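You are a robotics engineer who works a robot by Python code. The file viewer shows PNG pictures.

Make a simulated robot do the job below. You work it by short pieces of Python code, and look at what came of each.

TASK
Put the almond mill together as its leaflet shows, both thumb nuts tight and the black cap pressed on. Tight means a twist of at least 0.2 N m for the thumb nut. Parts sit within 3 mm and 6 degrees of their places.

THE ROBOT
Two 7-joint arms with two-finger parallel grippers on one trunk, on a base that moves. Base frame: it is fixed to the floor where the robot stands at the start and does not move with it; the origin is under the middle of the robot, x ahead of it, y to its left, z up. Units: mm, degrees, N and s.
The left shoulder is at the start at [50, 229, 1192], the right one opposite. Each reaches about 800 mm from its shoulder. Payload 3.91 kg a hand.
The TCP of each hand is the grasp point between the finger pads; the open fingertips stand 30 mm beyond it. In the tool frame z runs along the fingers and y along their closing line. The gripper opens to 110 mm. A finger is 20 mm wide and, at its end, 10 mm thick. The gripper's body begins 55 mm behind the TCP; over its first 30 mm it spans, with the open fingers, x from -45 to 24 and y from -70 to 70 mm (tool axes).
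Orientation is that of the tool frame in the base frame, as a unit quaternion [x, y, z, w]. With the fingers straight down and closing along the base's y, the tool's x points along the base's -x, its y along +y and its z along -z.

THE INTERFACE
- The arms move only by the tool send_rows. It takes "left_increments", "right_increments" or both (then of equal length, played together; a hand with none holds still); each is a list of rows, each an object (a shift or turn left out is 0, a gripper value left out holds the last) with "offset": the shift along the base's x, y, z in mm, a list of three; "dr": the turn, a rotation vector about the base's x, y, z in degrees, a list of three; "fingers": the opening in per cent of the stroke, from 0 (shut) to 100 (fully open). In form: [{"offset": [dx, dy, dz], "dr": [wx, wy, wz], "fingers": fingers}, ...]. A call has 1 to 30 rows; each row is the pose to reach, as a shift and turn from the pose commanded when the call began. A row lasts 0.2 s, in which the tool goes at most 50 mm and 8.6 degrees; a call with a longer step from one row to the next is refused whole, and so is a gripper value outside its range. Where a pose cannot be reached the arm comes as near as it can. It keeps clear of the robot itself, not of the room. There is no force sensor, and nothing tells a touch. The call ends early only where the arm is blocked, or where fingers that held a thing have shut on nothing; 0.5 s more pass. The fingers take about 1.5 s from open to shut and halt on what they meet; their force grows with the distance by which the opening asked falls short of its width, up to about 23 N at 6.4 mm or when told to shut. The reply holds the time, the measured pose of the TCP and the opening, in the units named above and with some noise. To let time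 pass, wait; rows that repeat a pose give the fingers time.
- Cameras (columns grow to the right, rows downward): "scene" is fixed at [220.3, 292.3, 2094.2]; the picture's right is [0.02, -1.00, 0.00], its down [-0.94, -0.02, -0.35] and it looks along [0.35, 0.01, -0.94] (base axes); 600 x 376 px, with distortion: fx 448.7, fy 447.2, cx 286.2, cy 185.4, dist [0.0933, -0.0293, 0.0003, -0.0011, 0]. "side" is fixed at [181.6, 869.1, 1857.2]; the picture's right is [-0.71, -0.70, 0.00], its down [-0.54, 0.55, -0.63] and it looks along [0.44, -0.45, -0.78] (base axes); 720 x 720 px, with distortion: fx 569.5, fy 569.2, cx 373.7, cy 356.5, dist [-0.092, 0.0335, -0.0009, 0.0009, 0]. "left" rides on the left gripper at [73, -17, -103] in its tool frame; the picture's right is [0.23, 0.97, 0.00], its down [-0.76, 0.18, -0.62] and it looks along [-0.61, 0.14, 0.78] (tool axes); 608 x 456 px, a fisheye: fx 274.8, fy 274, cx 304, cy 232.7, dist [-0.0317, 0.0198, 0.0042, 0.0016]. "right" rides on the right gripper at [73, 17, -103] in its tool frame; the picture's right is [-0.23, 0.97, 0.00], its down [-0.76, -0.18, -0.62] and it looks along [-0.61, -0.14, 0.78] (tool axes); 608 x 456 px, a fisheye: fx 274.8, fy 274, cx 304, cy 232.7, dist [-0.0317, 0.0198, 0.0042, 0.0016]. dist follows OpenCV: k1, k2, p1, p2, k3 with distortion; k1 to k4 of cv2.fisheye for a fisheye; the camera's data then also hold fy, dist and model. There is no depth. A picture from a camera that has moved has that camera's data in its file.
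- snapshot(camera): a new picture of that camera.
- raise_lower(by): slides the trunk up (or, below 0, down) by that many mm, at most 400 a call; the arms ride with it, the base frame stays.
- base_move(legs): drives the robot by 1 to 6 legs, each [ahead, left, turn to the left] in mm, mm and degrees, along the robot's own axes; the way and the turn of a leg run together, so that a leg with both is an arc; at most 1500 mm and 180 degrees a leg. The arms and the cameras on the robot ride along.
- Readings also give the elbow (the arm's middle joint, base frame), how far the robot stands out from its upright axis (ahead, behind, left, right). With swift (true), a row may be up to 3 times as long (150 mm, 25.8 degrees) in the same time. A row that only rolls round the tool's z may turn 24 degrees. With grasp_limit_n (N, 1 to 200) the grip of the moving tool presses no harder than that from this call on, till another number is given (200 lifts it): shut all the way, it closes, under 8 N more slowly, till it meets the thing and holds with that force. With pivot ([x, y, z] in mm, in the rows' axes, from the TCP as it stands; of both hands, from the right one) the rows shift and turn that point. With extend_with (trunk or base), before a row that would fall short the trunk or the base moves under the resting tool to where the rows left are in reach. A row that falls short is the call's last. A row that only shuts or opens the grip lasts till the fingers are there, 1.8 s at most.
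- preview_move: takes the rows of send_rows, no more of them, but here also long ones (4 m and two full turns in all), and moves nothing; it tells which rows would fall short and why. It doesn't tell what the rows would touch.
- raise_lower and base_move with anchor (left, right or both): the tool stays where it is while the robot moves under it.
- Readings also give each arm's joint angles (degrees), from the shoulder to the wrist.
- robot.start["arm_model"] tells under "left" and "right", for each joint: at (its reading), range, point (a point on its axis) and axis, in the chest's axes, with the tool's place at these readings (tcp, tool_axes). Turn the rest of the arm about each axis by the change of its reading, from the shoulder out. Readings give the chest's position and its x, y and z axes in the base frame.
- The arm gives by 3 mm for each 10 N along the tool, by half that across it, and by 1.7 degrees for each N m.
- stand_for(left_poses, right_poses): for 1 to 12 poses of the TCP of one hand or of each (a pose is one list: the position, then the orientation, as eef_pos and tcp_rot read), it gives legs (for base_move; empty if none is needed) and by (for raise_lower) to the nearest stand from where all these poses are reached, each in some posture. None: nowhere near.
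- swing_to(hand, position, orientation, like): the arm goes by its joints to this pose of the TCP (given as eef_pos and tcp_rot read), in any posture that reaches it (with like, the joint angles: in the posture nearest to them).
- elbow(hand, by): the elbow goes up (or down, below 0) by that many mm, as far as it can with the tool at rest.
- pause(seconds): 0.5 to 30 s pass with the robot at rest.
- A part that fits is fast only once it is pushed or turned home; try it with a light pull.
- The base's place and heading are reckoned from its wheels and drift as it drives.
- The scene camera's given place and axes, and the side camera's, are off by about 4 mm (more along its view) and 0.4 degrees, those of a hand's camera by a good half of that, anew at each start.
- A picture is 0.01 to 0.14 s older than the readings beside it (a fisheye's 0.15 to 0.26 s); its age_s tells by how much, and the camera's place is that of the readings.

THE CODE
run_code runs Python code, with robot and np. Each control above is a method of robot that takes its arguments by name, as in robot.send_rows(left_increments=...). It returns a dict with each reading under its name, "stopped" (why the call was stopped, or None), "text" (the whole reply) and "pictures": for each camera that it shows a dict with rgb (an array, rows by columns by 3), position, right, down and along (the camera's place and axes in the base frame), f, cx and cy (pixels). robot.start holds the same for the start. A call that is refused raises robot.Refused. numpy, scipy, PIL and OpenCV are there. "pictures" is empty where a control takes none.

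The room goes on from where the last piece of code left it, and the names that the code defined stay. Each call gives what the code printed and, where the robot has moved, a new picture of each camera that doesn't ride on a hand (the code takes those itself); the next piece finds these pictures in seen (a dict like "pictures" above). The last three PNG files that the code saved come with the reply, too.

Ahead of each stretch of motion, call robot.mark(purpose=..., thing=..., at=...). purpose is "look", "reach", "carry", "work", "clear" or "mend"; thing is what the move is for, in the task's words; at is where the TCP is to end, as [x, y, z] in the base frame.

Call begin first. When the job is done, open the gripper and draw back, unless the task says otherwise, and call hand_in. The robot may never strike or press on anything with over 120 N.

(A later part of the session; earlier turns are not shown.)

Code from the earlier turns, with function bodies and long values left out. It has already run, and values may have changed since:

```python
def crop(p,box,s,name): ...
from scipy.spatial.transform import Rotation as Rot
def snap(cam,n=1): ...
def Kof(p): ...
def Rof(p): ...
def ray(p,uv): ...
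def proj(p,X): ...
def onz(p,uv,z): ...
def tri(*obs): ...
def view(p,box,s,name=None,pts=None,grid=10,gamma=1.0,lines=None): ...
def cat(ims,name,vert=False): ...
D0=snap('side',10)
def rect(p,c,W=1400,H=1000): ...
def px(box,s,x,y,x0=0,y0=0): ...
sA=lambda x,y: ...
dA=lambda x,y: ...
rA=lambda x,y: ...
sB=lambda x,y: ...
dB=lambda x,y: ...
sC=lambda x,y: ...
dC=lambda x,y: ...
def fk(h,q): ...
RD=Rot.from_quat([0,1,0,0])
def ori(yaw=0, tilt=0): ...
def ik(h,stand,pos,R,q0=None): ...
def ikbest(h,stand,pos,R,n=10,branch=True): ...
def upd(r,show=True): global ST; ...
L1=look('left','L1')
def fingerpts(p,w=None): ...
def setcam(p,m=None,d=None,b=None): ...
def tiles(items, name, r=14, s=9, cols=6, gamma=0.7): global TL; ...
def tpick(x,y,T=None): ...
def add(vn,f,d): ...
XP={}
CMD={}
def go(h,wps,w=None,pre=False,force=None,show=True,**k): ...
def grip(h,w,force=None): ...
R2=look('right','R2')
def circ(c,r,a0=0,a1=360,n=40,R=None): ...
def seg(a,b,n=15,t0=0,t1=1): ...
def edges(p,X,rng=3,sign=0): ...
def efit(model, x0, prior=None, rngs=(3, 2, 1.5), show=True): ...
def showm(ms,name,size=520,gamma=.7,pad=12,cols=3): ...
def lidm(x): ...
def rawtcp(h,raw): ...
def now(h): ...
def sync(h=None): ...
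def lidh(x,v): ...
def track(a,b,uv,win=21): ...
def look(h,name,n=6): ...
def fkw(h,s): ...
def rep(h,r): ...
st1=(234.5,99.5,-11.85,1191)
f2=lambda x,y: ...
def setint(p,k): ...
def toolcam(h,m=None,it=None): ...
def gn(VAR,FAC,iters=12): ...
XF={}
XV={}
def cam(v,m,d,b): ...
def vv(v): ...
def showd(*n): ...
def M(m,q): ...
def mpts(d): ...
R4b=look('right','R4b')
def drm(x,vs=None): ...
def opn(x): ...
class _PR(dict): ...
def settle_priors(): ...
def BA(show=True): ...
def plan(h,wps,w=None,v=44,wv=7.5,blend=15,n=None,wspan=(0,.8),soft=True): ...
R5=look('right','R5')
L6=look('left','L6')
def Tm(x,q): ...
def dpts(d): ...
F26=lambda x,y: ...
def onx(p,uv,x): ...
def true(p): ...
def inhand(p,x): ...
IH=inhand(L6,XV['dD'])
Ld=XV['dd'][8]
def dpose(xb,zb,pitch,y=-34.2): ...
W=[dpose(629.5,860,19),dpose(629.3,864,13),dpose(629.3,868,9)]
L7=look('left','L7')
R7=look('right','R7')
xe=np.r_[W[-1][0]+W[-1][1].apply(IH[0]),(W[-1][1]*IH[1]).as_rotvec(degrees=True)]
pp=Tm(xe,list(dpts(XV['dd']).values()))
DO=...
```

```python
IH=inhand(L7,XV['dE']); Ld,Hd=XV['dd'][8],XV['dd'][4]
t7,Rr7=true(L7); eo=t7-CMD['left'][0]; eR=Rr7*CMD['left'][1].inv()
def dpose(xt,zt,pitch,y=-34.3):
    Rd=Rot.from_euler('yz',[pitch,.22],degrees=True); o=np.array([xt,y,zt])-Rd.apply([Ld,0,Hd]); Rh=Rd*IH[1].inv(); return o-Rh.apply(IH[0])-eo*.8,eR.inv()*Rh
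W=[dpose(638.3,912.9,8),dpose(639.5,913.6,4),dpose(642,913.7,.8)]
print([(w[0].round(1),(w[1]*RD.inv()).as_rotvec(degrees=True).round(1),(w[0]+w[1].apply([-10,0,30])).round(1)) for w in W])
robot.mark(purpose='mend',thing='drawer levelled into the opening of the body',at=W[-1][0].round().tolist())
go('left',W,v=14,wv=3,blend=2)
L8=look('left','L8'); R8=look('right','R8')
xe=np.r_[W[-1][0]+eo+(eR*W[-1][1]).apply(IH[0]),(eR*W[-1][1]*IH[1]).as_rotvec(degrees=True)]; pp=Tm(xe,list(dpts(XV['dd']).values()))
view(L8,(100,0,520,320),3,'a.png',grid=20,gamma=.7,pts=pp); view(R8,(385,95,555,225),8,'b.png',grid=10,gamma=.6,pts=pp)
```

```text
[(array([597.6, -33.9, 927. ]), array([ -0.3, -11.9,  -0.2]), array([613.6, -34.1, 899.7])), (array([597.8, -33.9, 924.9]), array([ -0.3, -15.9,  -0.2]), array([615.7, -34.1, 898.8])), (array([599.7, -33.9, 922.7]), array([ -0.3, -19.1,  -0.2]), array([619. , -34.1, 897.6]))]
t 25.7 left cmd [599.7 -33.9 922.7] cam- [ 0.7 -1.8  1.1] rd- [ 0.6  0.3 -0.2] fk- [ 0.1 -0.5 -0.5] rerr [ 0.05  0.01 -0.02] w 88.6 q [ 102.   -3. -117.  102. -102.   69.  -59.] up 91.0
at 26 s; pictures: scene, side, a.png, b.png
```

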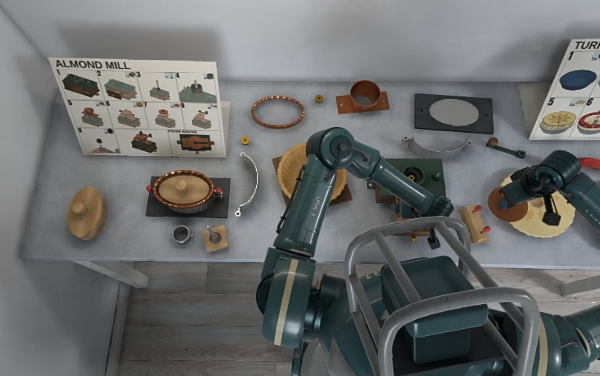

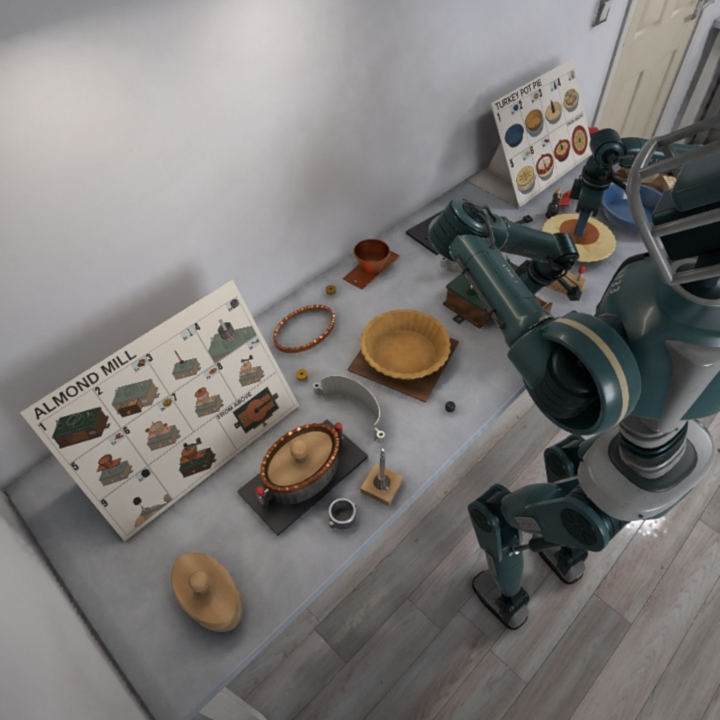

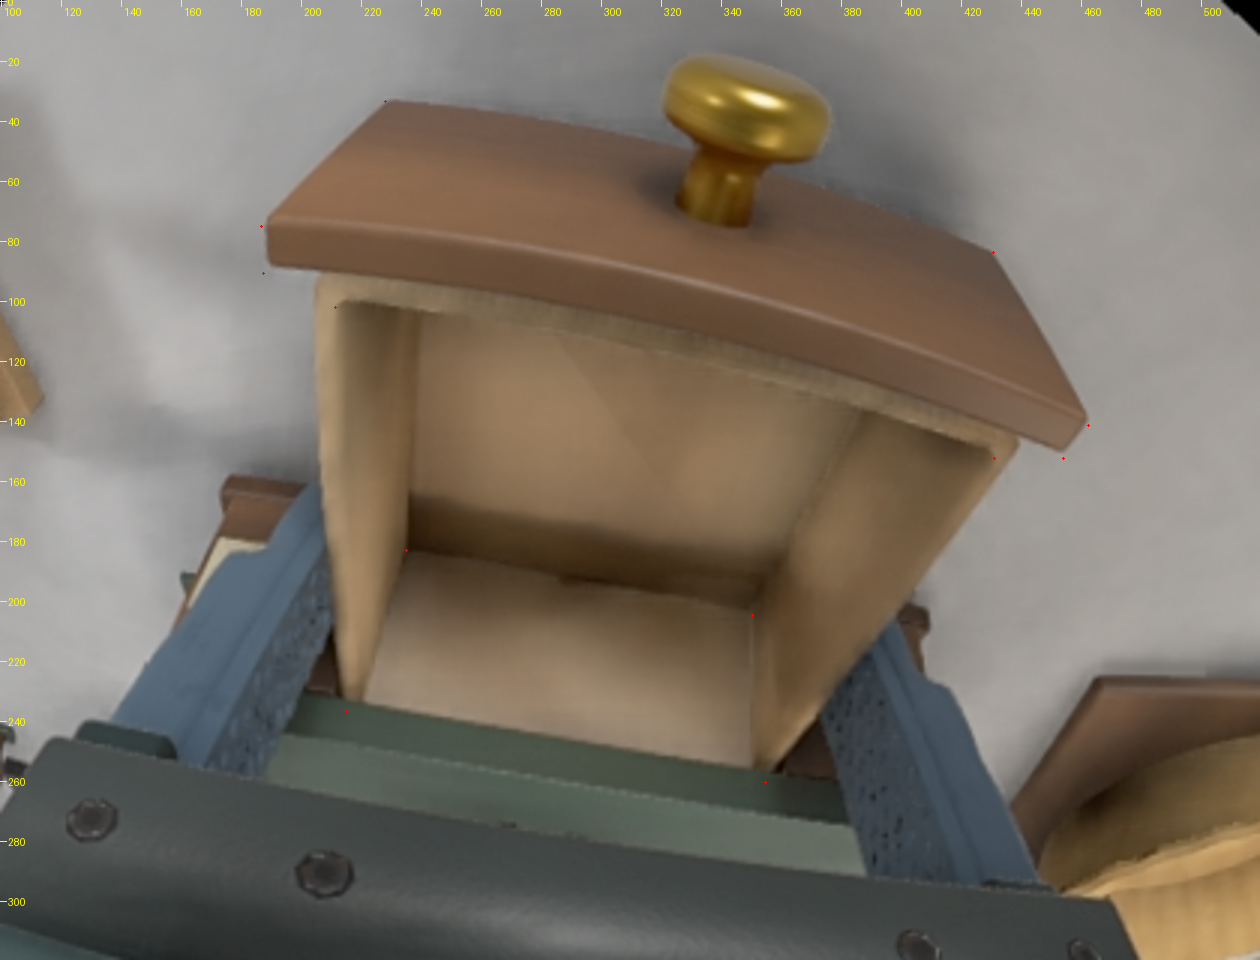

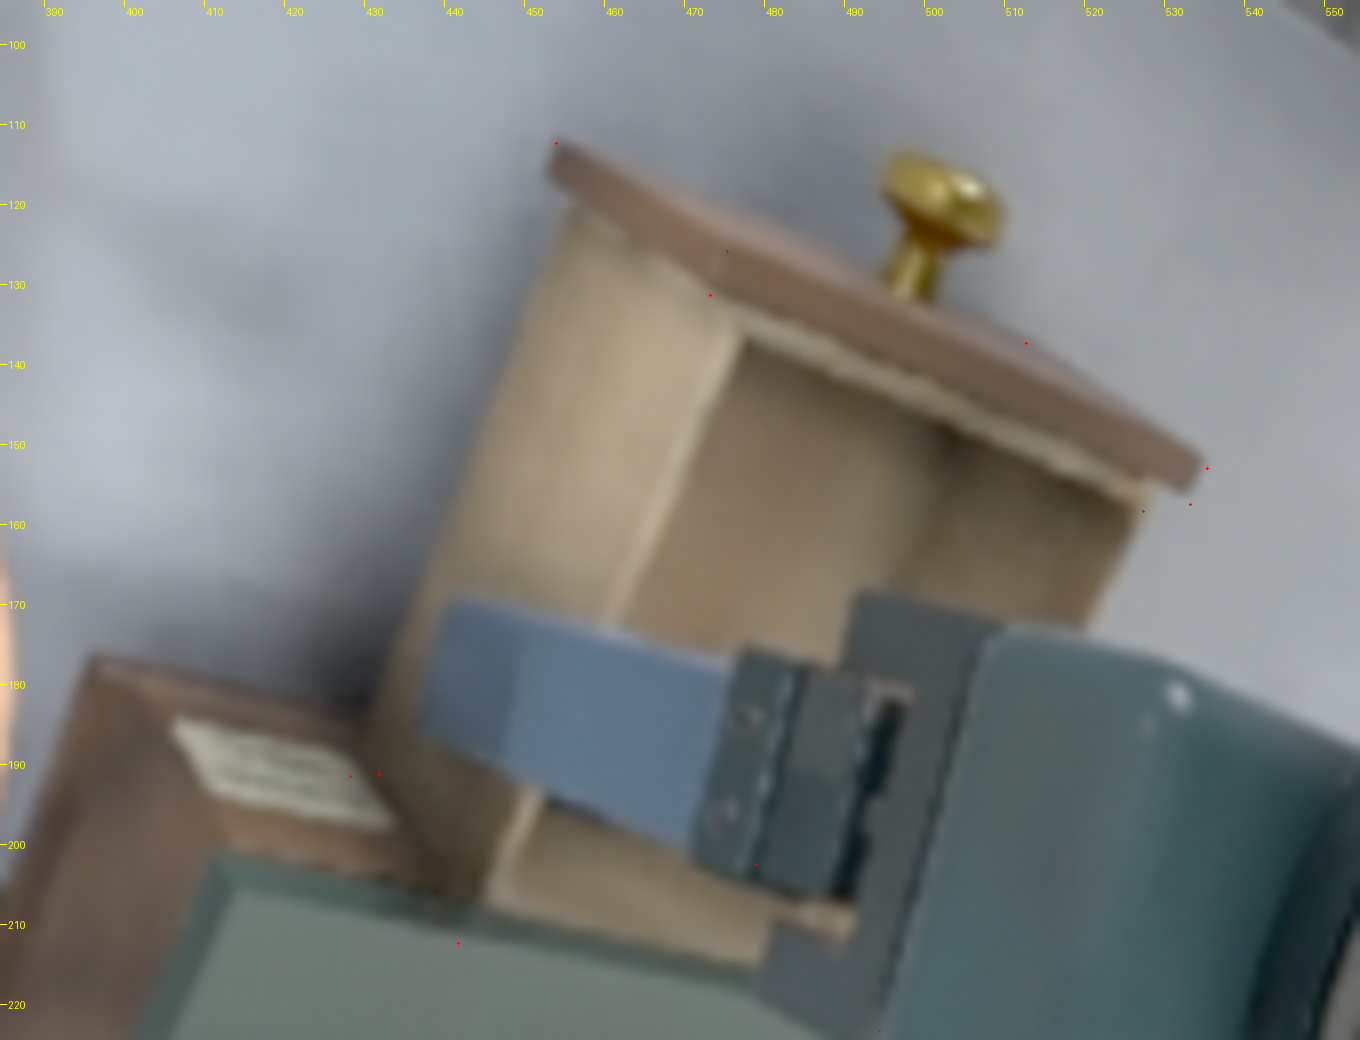

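```python
robot.mark(purpose='carry',thing='drawer into the body of the almond mill',at=[612,-34,922])
go('left',[dpose(654.5,913.5,.3)],v=12,soft=False)
robot.mark(purpose='reach',thing='front panel of the drawer',at=[528,-34,908])
grip('left',110)
go('left',[([528,-34.2,918],ori(.2,8))],soft=False)
go('left',[([526,-34.2,908],None)],w=44,wspan=(0,.9))
L9=look('left','L9'); R9=look('right','R9')
view(L9,(100,0,520,320),3,'a.png',grid=20,gamma=.7); view(R9,(375,55,575,235),6,'b.png',grid=10,gamma=.6)
```

```text
t 26.8 left cmd [612.1 -33.9 922.1] cam- [ 0.6 -0.4  2.3] rd- [ 1.1 -0.3 -0.1] fk- [ 0.6 -0.6 -1. ] rerr [-0.01  0.01  0.04] w 88.6 q [ 102.   -3. -118.  101. -102.   69.  -61.] up 91.0
t 27.3 left cmd [612.1 -33.9 922.1] cam- [ 0.7 -0.4  2.4] rd- [ 1.1 -0.4 -0.1] fk- [ 0.6 -0.7 -1. ] rerr [-0.01 -0.02  0.04] w 110.1 q [ 102.   -3. -118.  101. -102.   69.  -61.] up 91.0
t 28.5 left cmd [528.  -34.2 918. ] cam- [-0.7 -1.3  2.2] rd- [ 0.2 -0.2  0.3] fk- [-1.   0.1 -0.7] rerr [0.06 0.11 0.06] w 110.1 q [  99.   -4. -113.  107.  -95.   70.  -57.] up 91.0
t 29.6 left cmd [526.  -34.2 908. ] cam- [-0.9 -1.8  1.7] rd- [-0.8 -0.5  0.4] fk- [ 0.  -0.4 -0.1] rerr [0.13 0.32 0.08] w 44.0 q [  98.   -4. -114.  106.  -96.   69.  -56.] up 91.0
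at 30 s; pictures: scene, side, a.png, b.png
```

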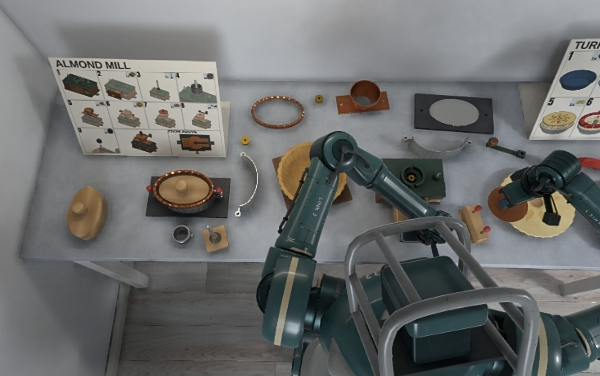

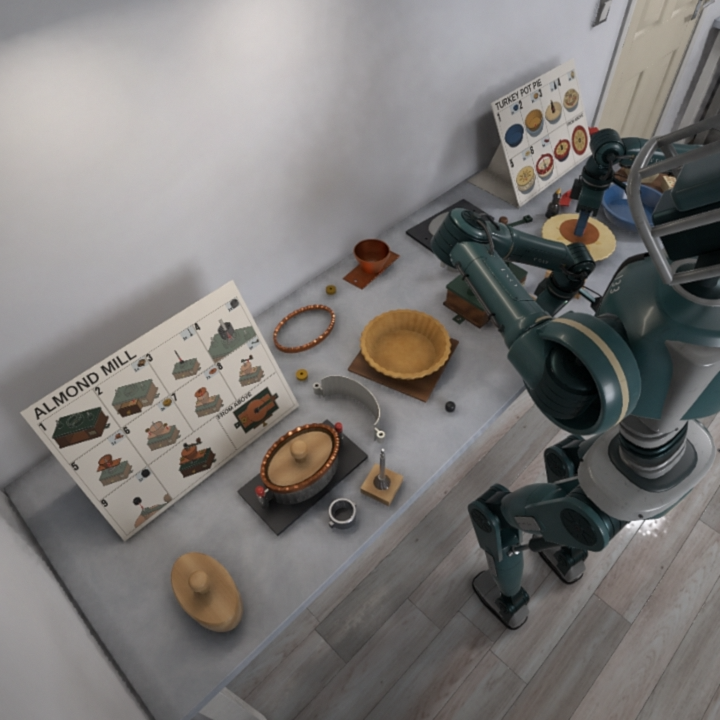

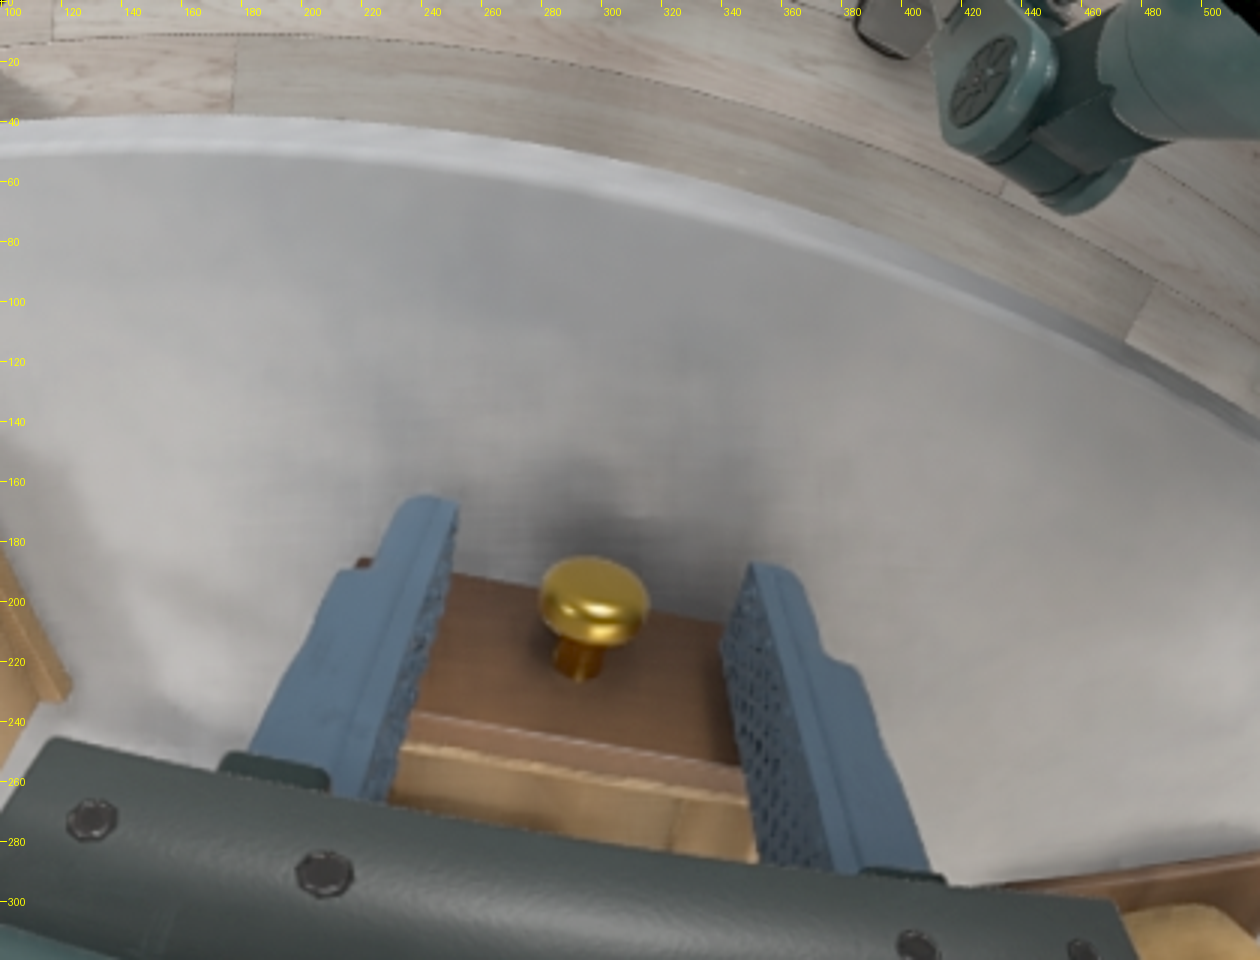

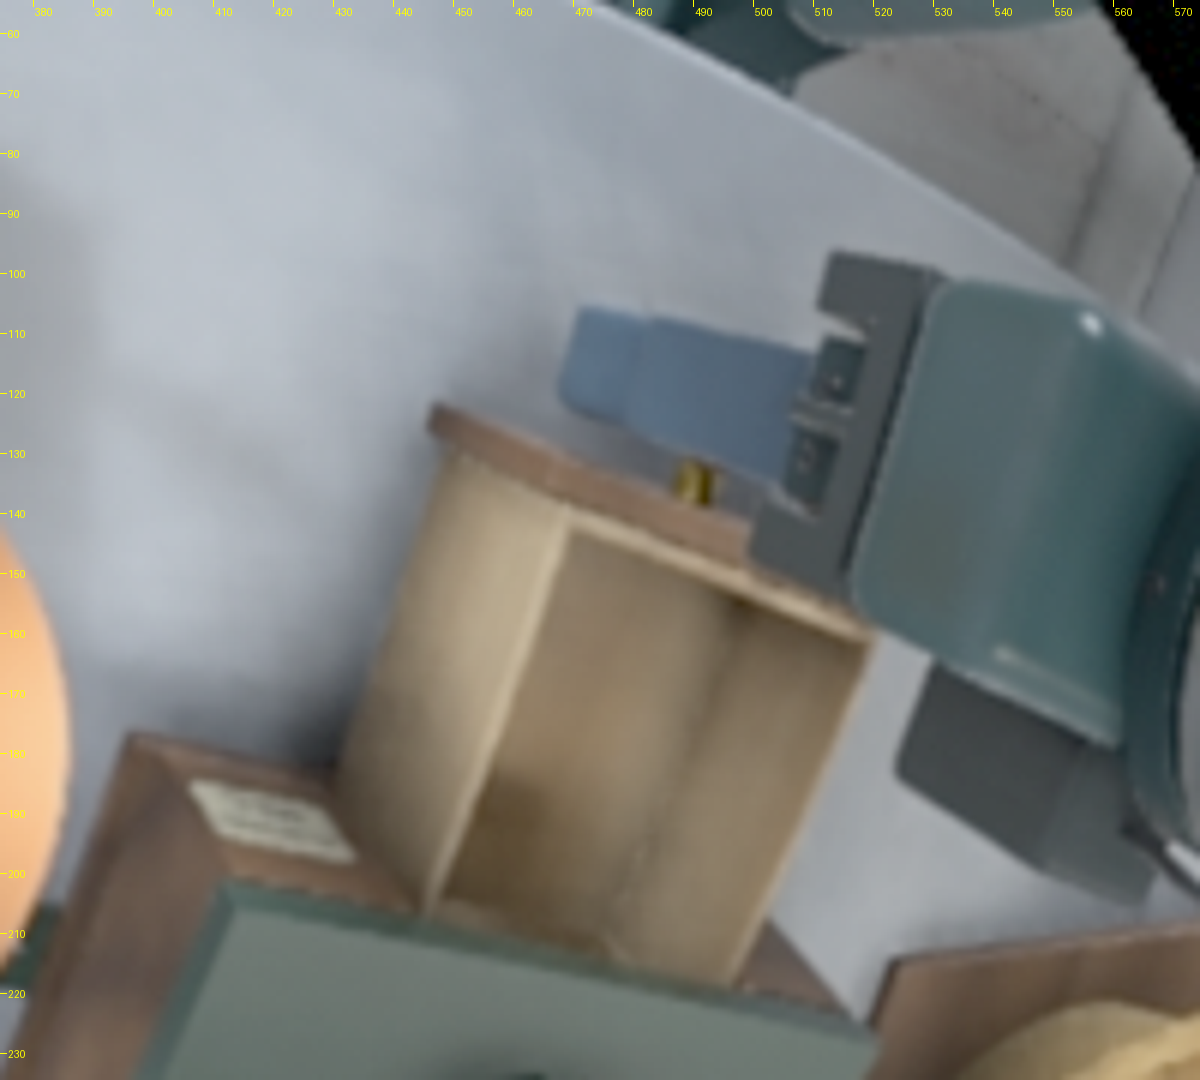

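```python
robot.mark(purpose='work',thing='drawer pushed home',at=[616,-34,915])
r=go('left',[([536,-34.0,909],None),([555,-33.9,914],None)],v=16,soft=False,blend=2)
if r['left_eef_pos'][0]>552.5:
    go('left',[([616,-33.7,916],None)],v=20)
L10=look('left','L10'); R10=look('right','R10')
pp=Tm(np.r_[635.5,-34,868.2,0,0,.22],list(dpts(XV['dd']).values())[:6])
view(L10,(100,100,460,320),3.5,'a.png',grid=20,gamma=.7,pts=pp); view(R10,(375,135,555,245),6,'b.png',grid=10,gamma=.6,pts=pp)
```

```text
t 30.6 left cmd [555.  -33.9 914. ] cam- [-1.1 -0.4  2.1] rd- [-1.   0.6 -0.7] fk- [ 0.3 -0.1 -0.1] rerr [0.1  0.31 0.09] w 44.0 q [  98.   -2. -113.  103.  -94.   69.  -62.] up 91.0
t 32.5 left cmd [616.  -33.7 916. ] cam- [-4.4 -1.1  1.6] rd- [-3.9  0.2  0.5] fk- [-3.5 -0.6 -0.7] rerr [ 0.23  0.78 -0.03] w 44.0 q [  98.    1. -114.   95.  -91.   68.  -74.] up 91.0
at 32 s; pictures: scene, side, a.png, b.png
```

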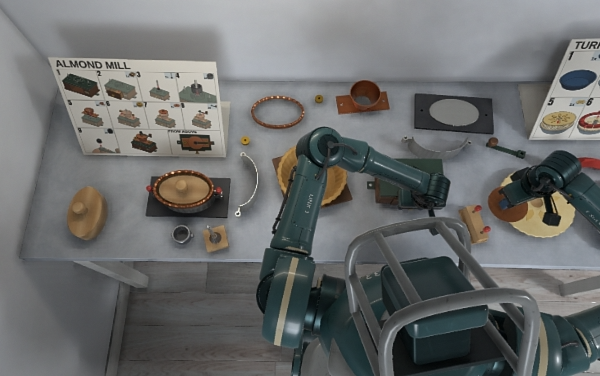

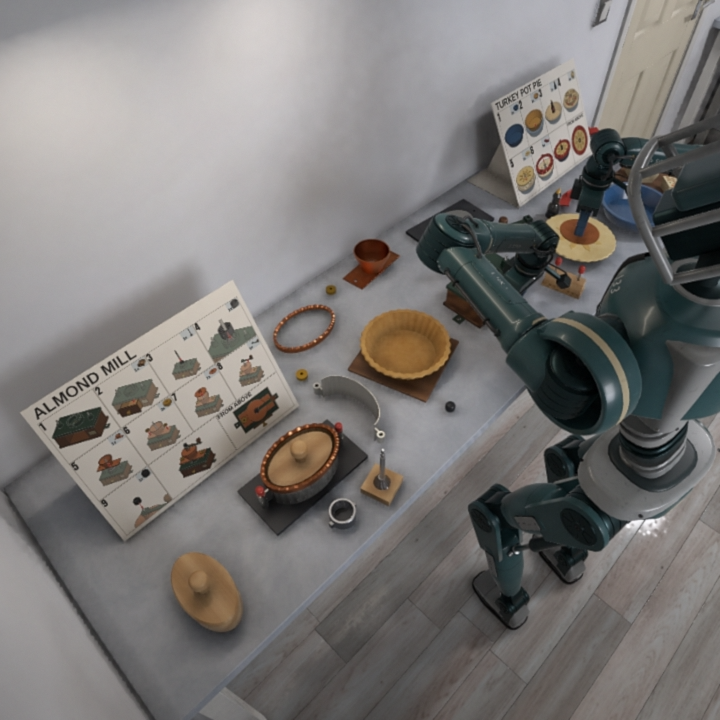

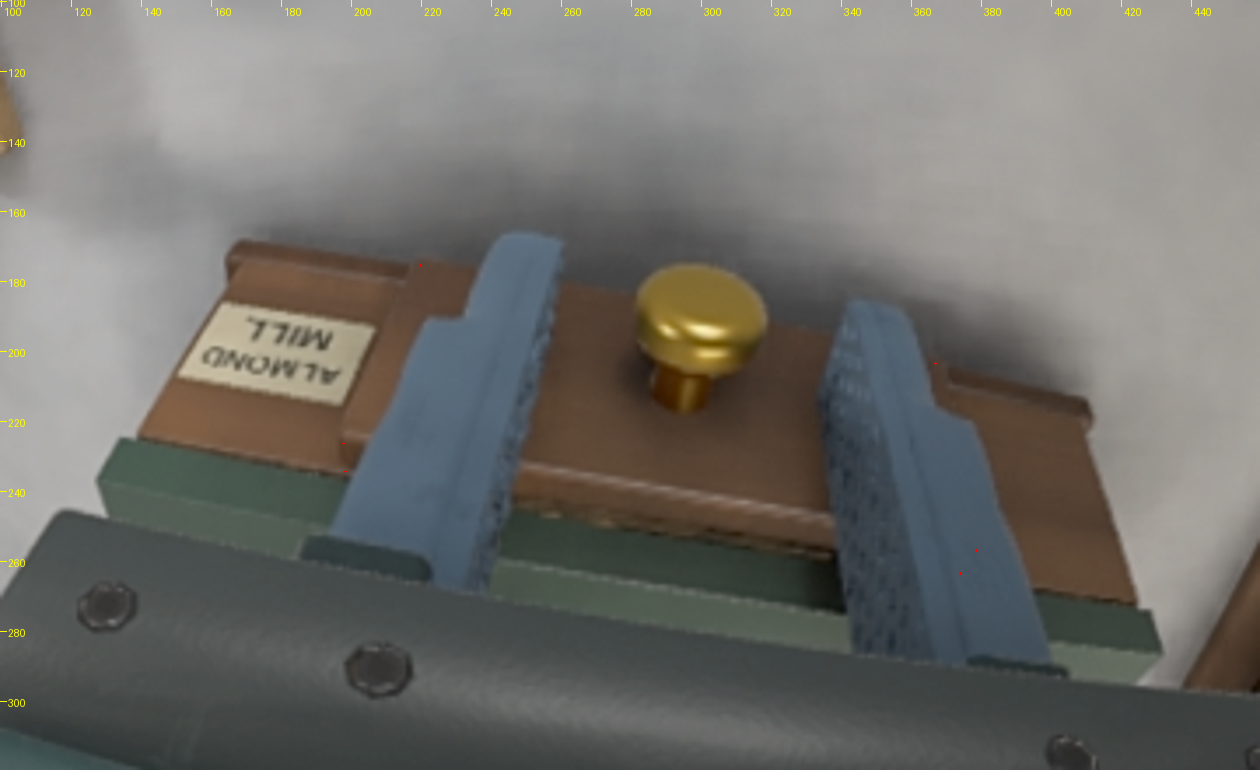

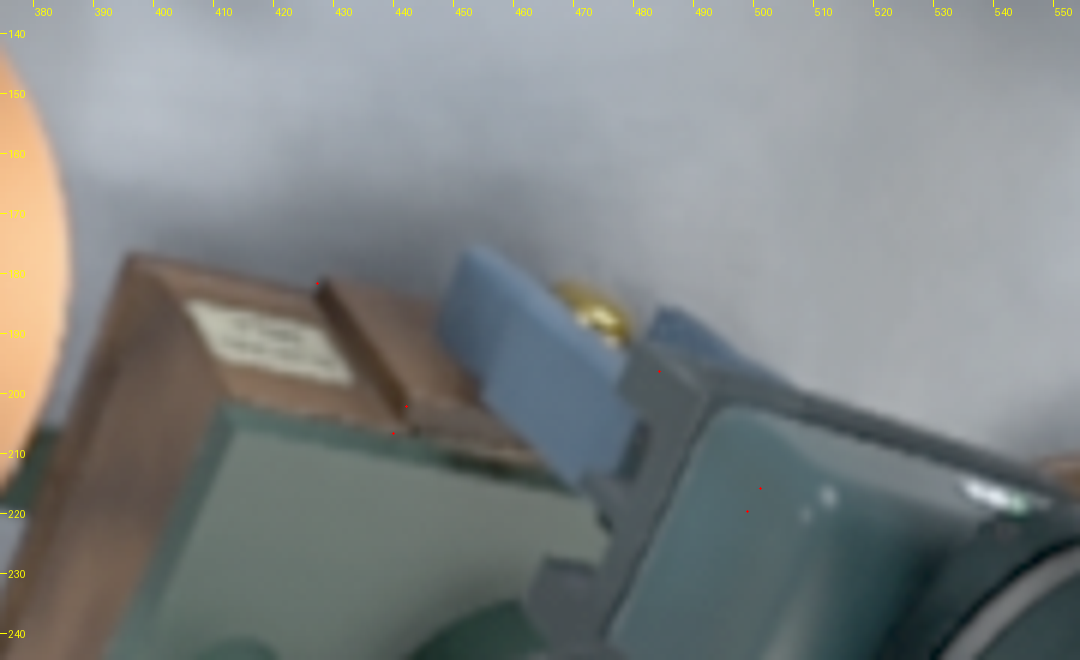

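```python
add('L10',lambda x,y:px((100,100),3.5,x,y),{'top FR':(95,481),'top FL':(1165,653)}); add('R10',lambda x,y:px((375,135),6,x,y),{'top FR':(237,424)})
BA(['mill','shaft','cone','ring']); showd('L10')
W=[([595,-33.7,920],None),([590,-20,1000],None),([590,250,1075],ori(10)),([518,506.5,1075],ori(16.6))]
go('left',W,w=40,pre=True)
go('left',W+[([518,506.5,985],None)],w=40,pre=True)
print(ikbest('left',st1,[518,506.5,985],ori(16.6)),ikbest('left',st1,[526,600,905],ori(90)))
```

```text
chi2 300 dof 623 left [ 0.59  2.74  2.61 -0.18  0.05  0.16] right [ 2.24 -0.3  -0.95  0.06 -0.17 -0.14] {0: array([ 2.44, -0.95,  0.01]), 1: array([-0.,  0.,  0.])}
shaft top [518.61 505.85 998.64] +- [0.9 1.1 1.6] {}
cone base [518.21 506.36 877.68] +- [0.8 0.9 1.4] {}
ring [527.21 599.86 884.09] +- [0.9 1.  1.4] {}
mill [689.22 -33.85 923.12   0.2 ] +- [0.4 0.3 0.7 0.1] {}
milld [53.84 57.58 88.09 65.86 35.03  1.18] +- [0.3 0.3 0.2 0.4 0.8 0.6] {}
  L10 d [-0.27  0.37 -1.    0.01  0.   -0.  ] true-cmd [-4.42 -0.06  0.03] [ 0.23  0.79 -0.03]
every row is in reach
every row is in reach
(array([ -54.91 ,   51.705,   67.037,  135.163, -101.137,  108.699, -142.188]), np.float64(0.00782778537745228), array([ 244.857,  591.608, 1082.466])) (array([ -49.561,   45.017,   57.953,  115.347, -115.342,  100.54 ,  -92.21 ]), np.float64(0.0032506778958837556), array([ 230.352,  570.67 , 1048.524]))
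at 32 s; pictures: scene, side
```

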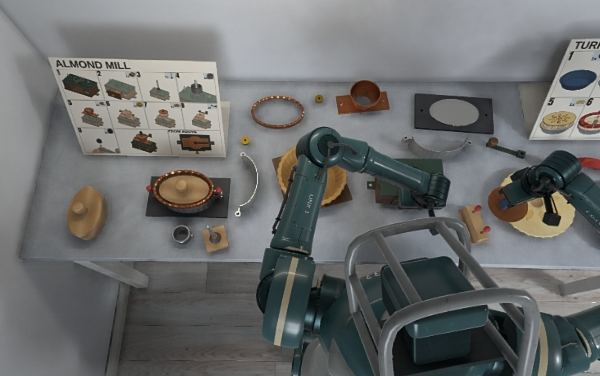

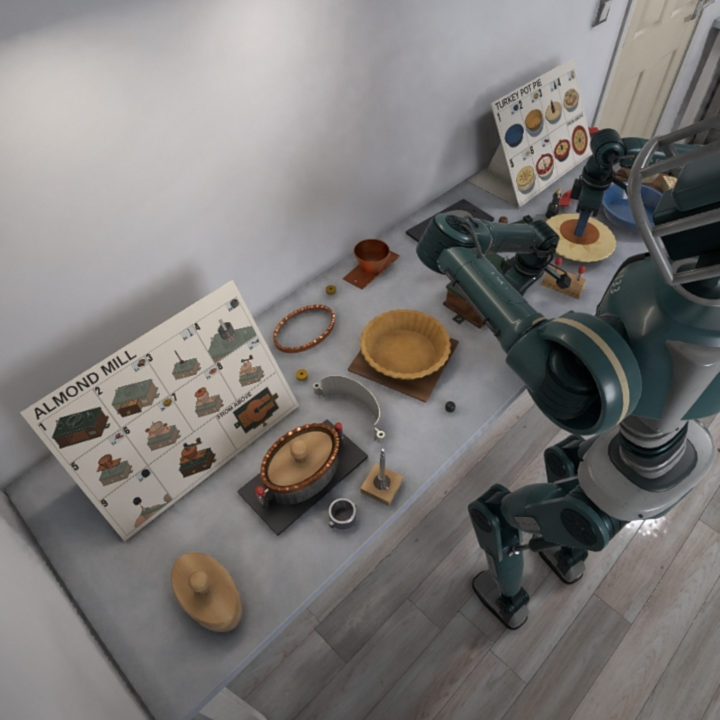

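```python
robot.mark(purpose='reach',thing='shaft with the cone burr',at=[518,506,980])
W=[([595,-33.7,920],None),([590,-25,995],None),([590,250,1060],ori(10)),([518.4,506,1055],ori(16.6))]
go('left',W,w=40,blend=10)
L11=look('left','L11',10)
view(L11,(0,0,608,340),2.6,'a.png',grid=50,gamma=.8,pts=list(XP.values())); view(L11,(255,80,375,210),8,'b.png',gamma=.9)
```

```text
t 36.7 left cmd [ 518.4  506.  1055. ] cam- [-0.2 -0.2  2.1] rd- [0.7 0.9 0.4] fk- [ 0.7 -0.1 -0.9] rerr [-0.08  0.08 -0.32] w 40.6 q [ 102.  121.  -85.  134.  -84.  105. -138.] up 91.0
at 37 s; pictures: scene, side, a.png, b.png
```

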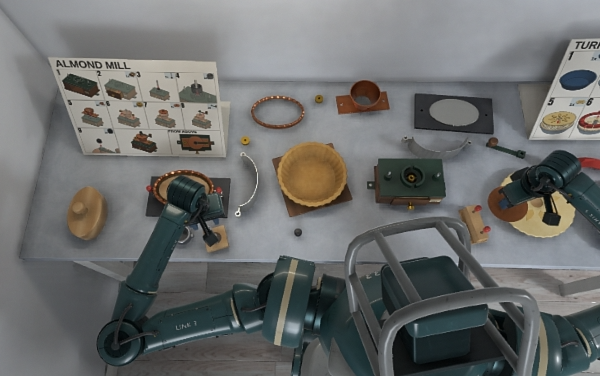

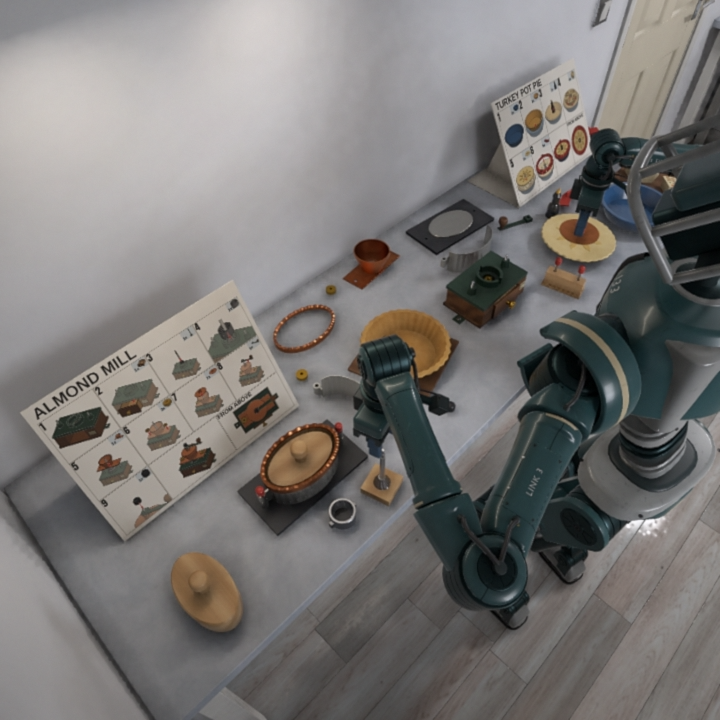

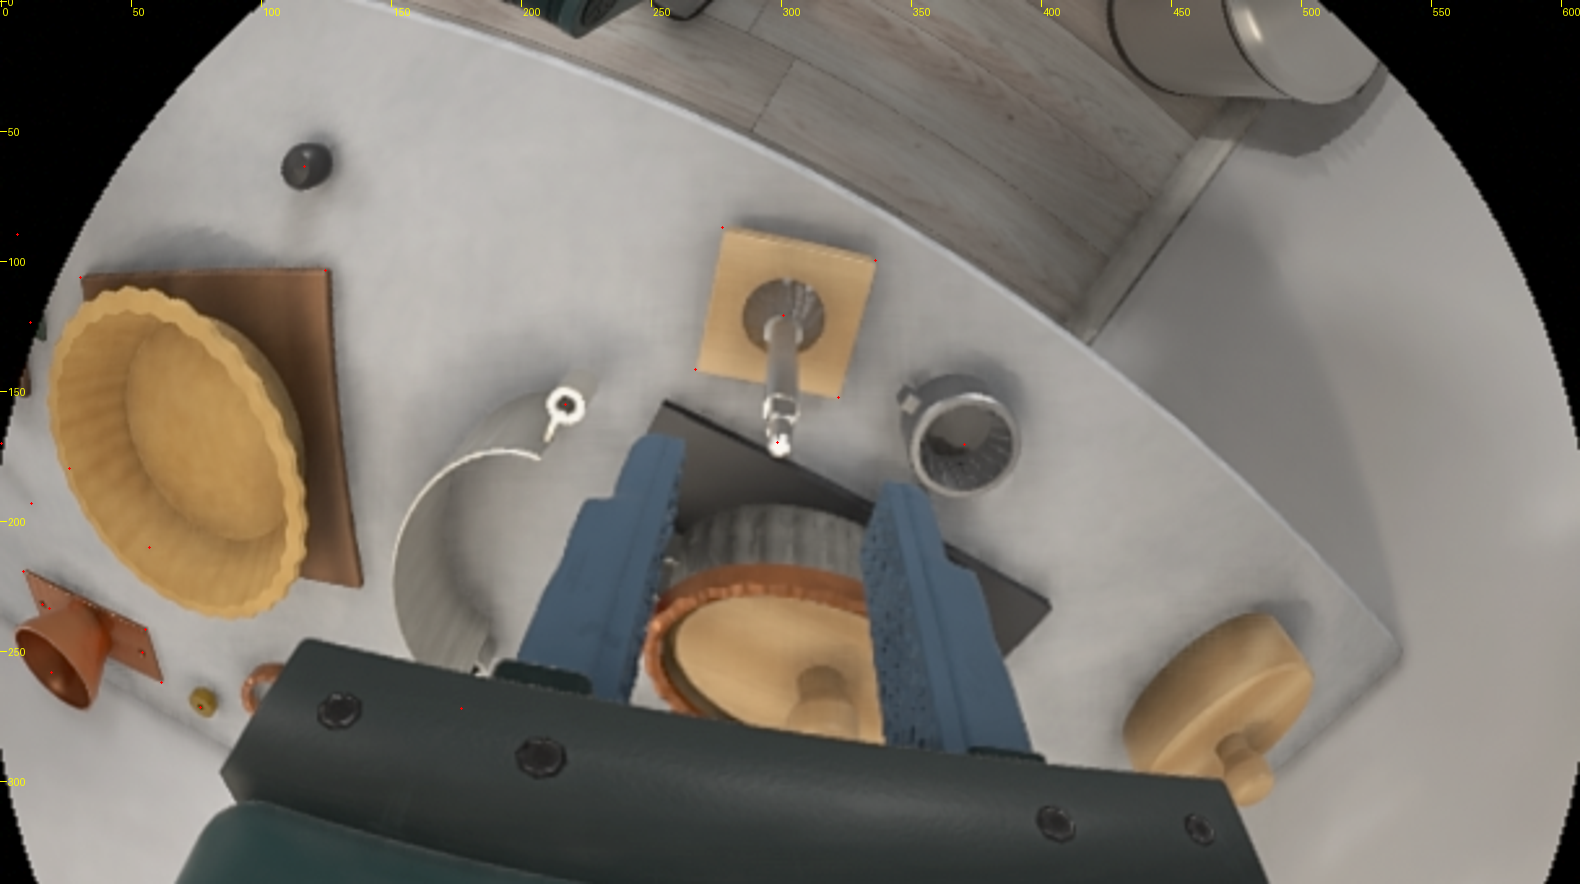

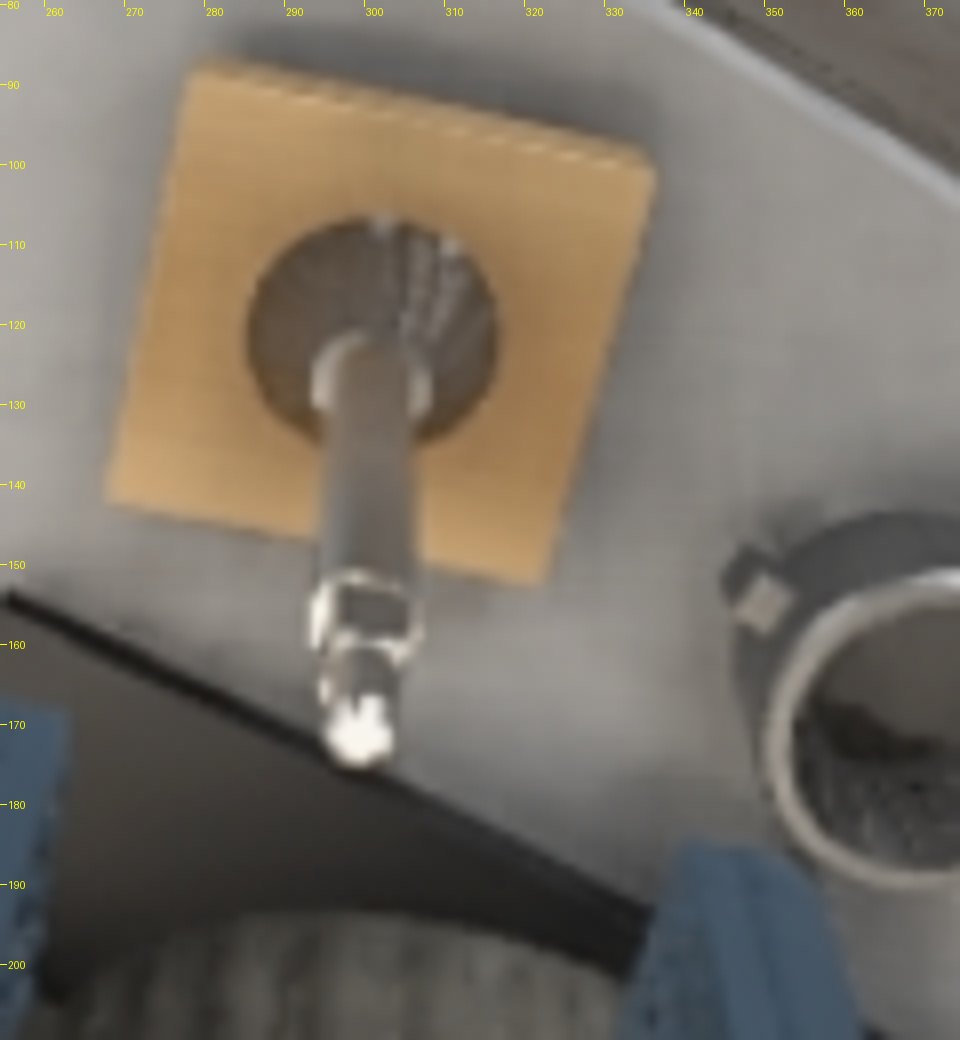

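```python
add('L11',lambda x,y:px((255,80),8,x,y),{'cone base':(373,334),'shaft top':(359,737),'blk1':(541,588),'blk2':(103,500),'blk3':(190,70),'blk4':(658,174)})
add('L11',F26,{'cap':(306.5,166),'eye':(565.5,404.5),'bd1':(327,270),'nutA':(200,706),'ring':(964.5,445),'hop BL':(162,682)})
BA(['shaft','cone','ring']); showd('L11')
CONE=efit(lambda x:[(v,circ(x[:3],x[3],a,a+270)) for v,a in((L11,60),(L1,130),(D0,0))],np.r_[XP['cone base'],16])
e=true(L11)[0]-CMD['left'][0]; print(e)
c=(XP['shaft top']*.6+CONE[:3]*.4)
robot.mark(purpose='reach',thing='shaft with the cone burr',at=[518.5,506,962])
go('left',[([c[0]-e[0]*.7,c[1]-e[1]*.7,962],None)],w=24,soft=False,wspan=(0,1))
grip('left',0)
L12=look('left','L12',10); view(L12,(200,70,440,300),5,'a.png',gamma=.9,pts=np.vstack([circ(CONE[:3],CONE[3]),list(XP.values())]))
```

```text
chi2 311 dof 653 left [ 0.6   2.73  2.61 -0.18  0.04  0.15] right [ 2.25 -0.28 -0.96  0.06 -0.17 -0.13] {0: array([ 2.35, -0.71, -0.01]), 1: array([-0.,  0.,  0.])}
shaft top [519.34 506.66 998.49] +- [0.8 0.7 1.5] {}
cone base [518.59 506.67 877.43] +- [0.7 0.6 1.3] {}
ring [527.59 600.16 883.66] +- [0.7 0.8 1.3] {}
  L11 d [-0.18 -0.32  0.24 -0.01 -0.01  0.07] true-cmd [0.05 0.05 1.47] [-0.09  0.07 -0.26]
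[518.98 506.75 878.14  16.49] +- [0.11 0.08 0.31 0.06] med px 0.13 n [38, 38, 40]
[0.052 0.048 1.473]
t 38.0 left cmd [519.2 506.7 962. ] cam- [-0.  -1.1  2.3] rd- [-0.5 -1.   0.9] fk- [ 0.5 -0.4  0.2] rerr [-0.07  0.27  0.14] w 24.0 q [  92.  122. -100.  134.  -97.   85. -139.] up 91.0
t 38.5 left cmd [519.2 506.7 962. ] cam- [-0.6 -2.2  1.4] rd- [-0.4 -1.   1. ] fk- [ 0.6 -0.8  0.5] rerr [0.03 0.02 0.11] w 9.3 q [  92.  123. -100.  135.  -97.   85. -139.] up 91.0
at 39 s; pictures: scene, side, a.png
```

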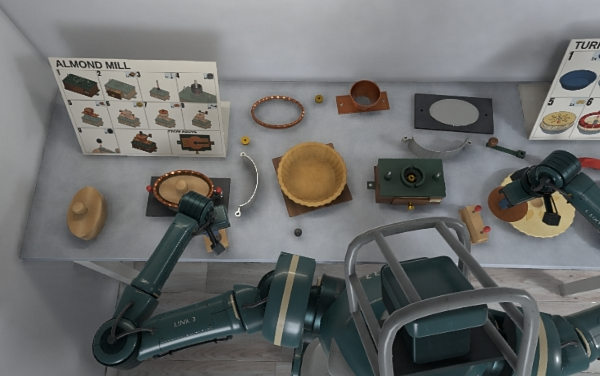

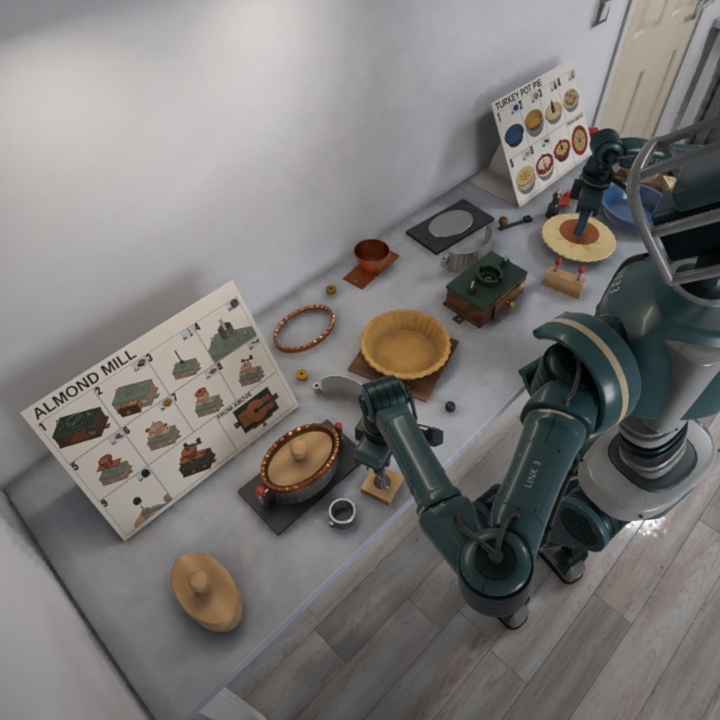

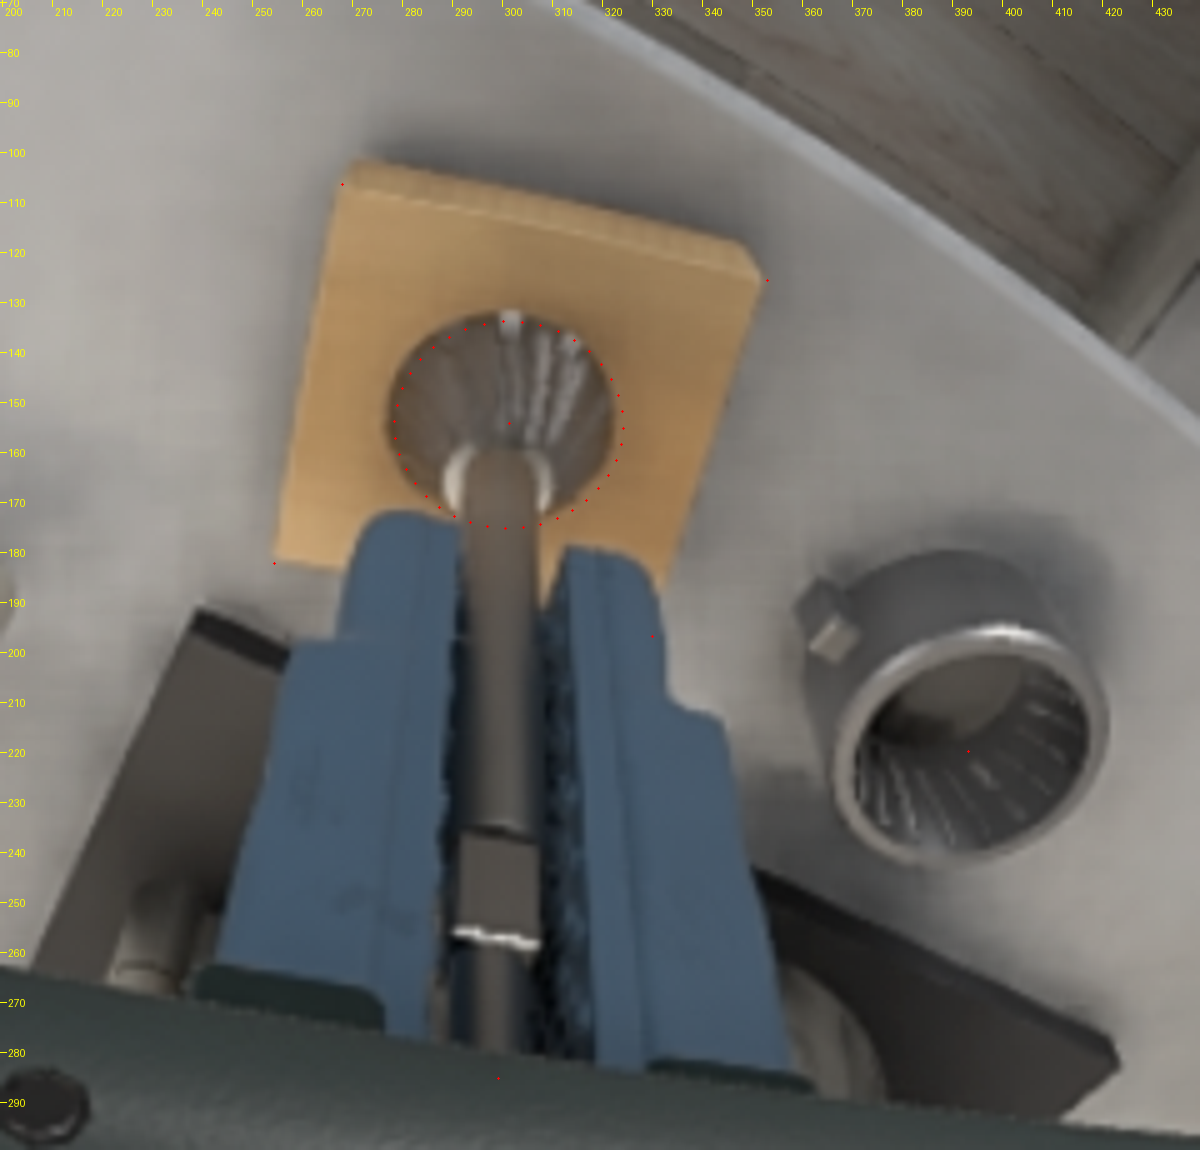

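```python
add('L12',lambda x,y:px((200,70),5,x,y),{'ring':(970,745)})
robot.mark(purpose='carry',thing='shaft with the cone burr into the bush',at=[689,-34,1010])
p0=CMD['left'][0]
go('left',[(p0+[0,0,30],None)],v=20,soft=False)
go('left',[(p0+[10,-15,120],None),([620,230,1100],ori(8)),([689,-34,1095],ori(.2)),([689,-33.8,1036],None)],blend=12)
L13=look('left','L13',10); R13=look('right','R13',8)
view(L13,(130,50,470,300),4.5,'a.png',gamma=.7,pts=np.vstack([list(XP.values())])); view(R13,(375,135,600,320),6,'b.png',grid=10,gamma=.6)
T4=tiles([(k,L12,proj(L12,XP[k])) for k in('cap','eye','bd1','nutA')],'c.png')
```

```text
t 39.6 left cmd [519.2 506.7 992. ] cam- [ 0.1 -0.1  1.7] rd- [2.1 0.3 0.1] fk- [ 0.8 -0.3  2.3] rerr [-0.07  0.01  0.24] w 9.2 q [  93.  123.  -93.  135.  -92.   90. -140.] up 91.0
t 43.8 left cmd [ 689.   -33.8 1036. ] cam- [ 0.2 -0.4  0.5] rd- [ 0.3 -0.5  0.2] fk- [ 0.  -0.3 -1.1] rerr [-0.15  0.    0.32] w 9.2 q [ 91.   6. -85.  78. -90.  95. -96.] up 91.0
at 44 s; pictures: scene, side, a.png, b.png, c.png
```

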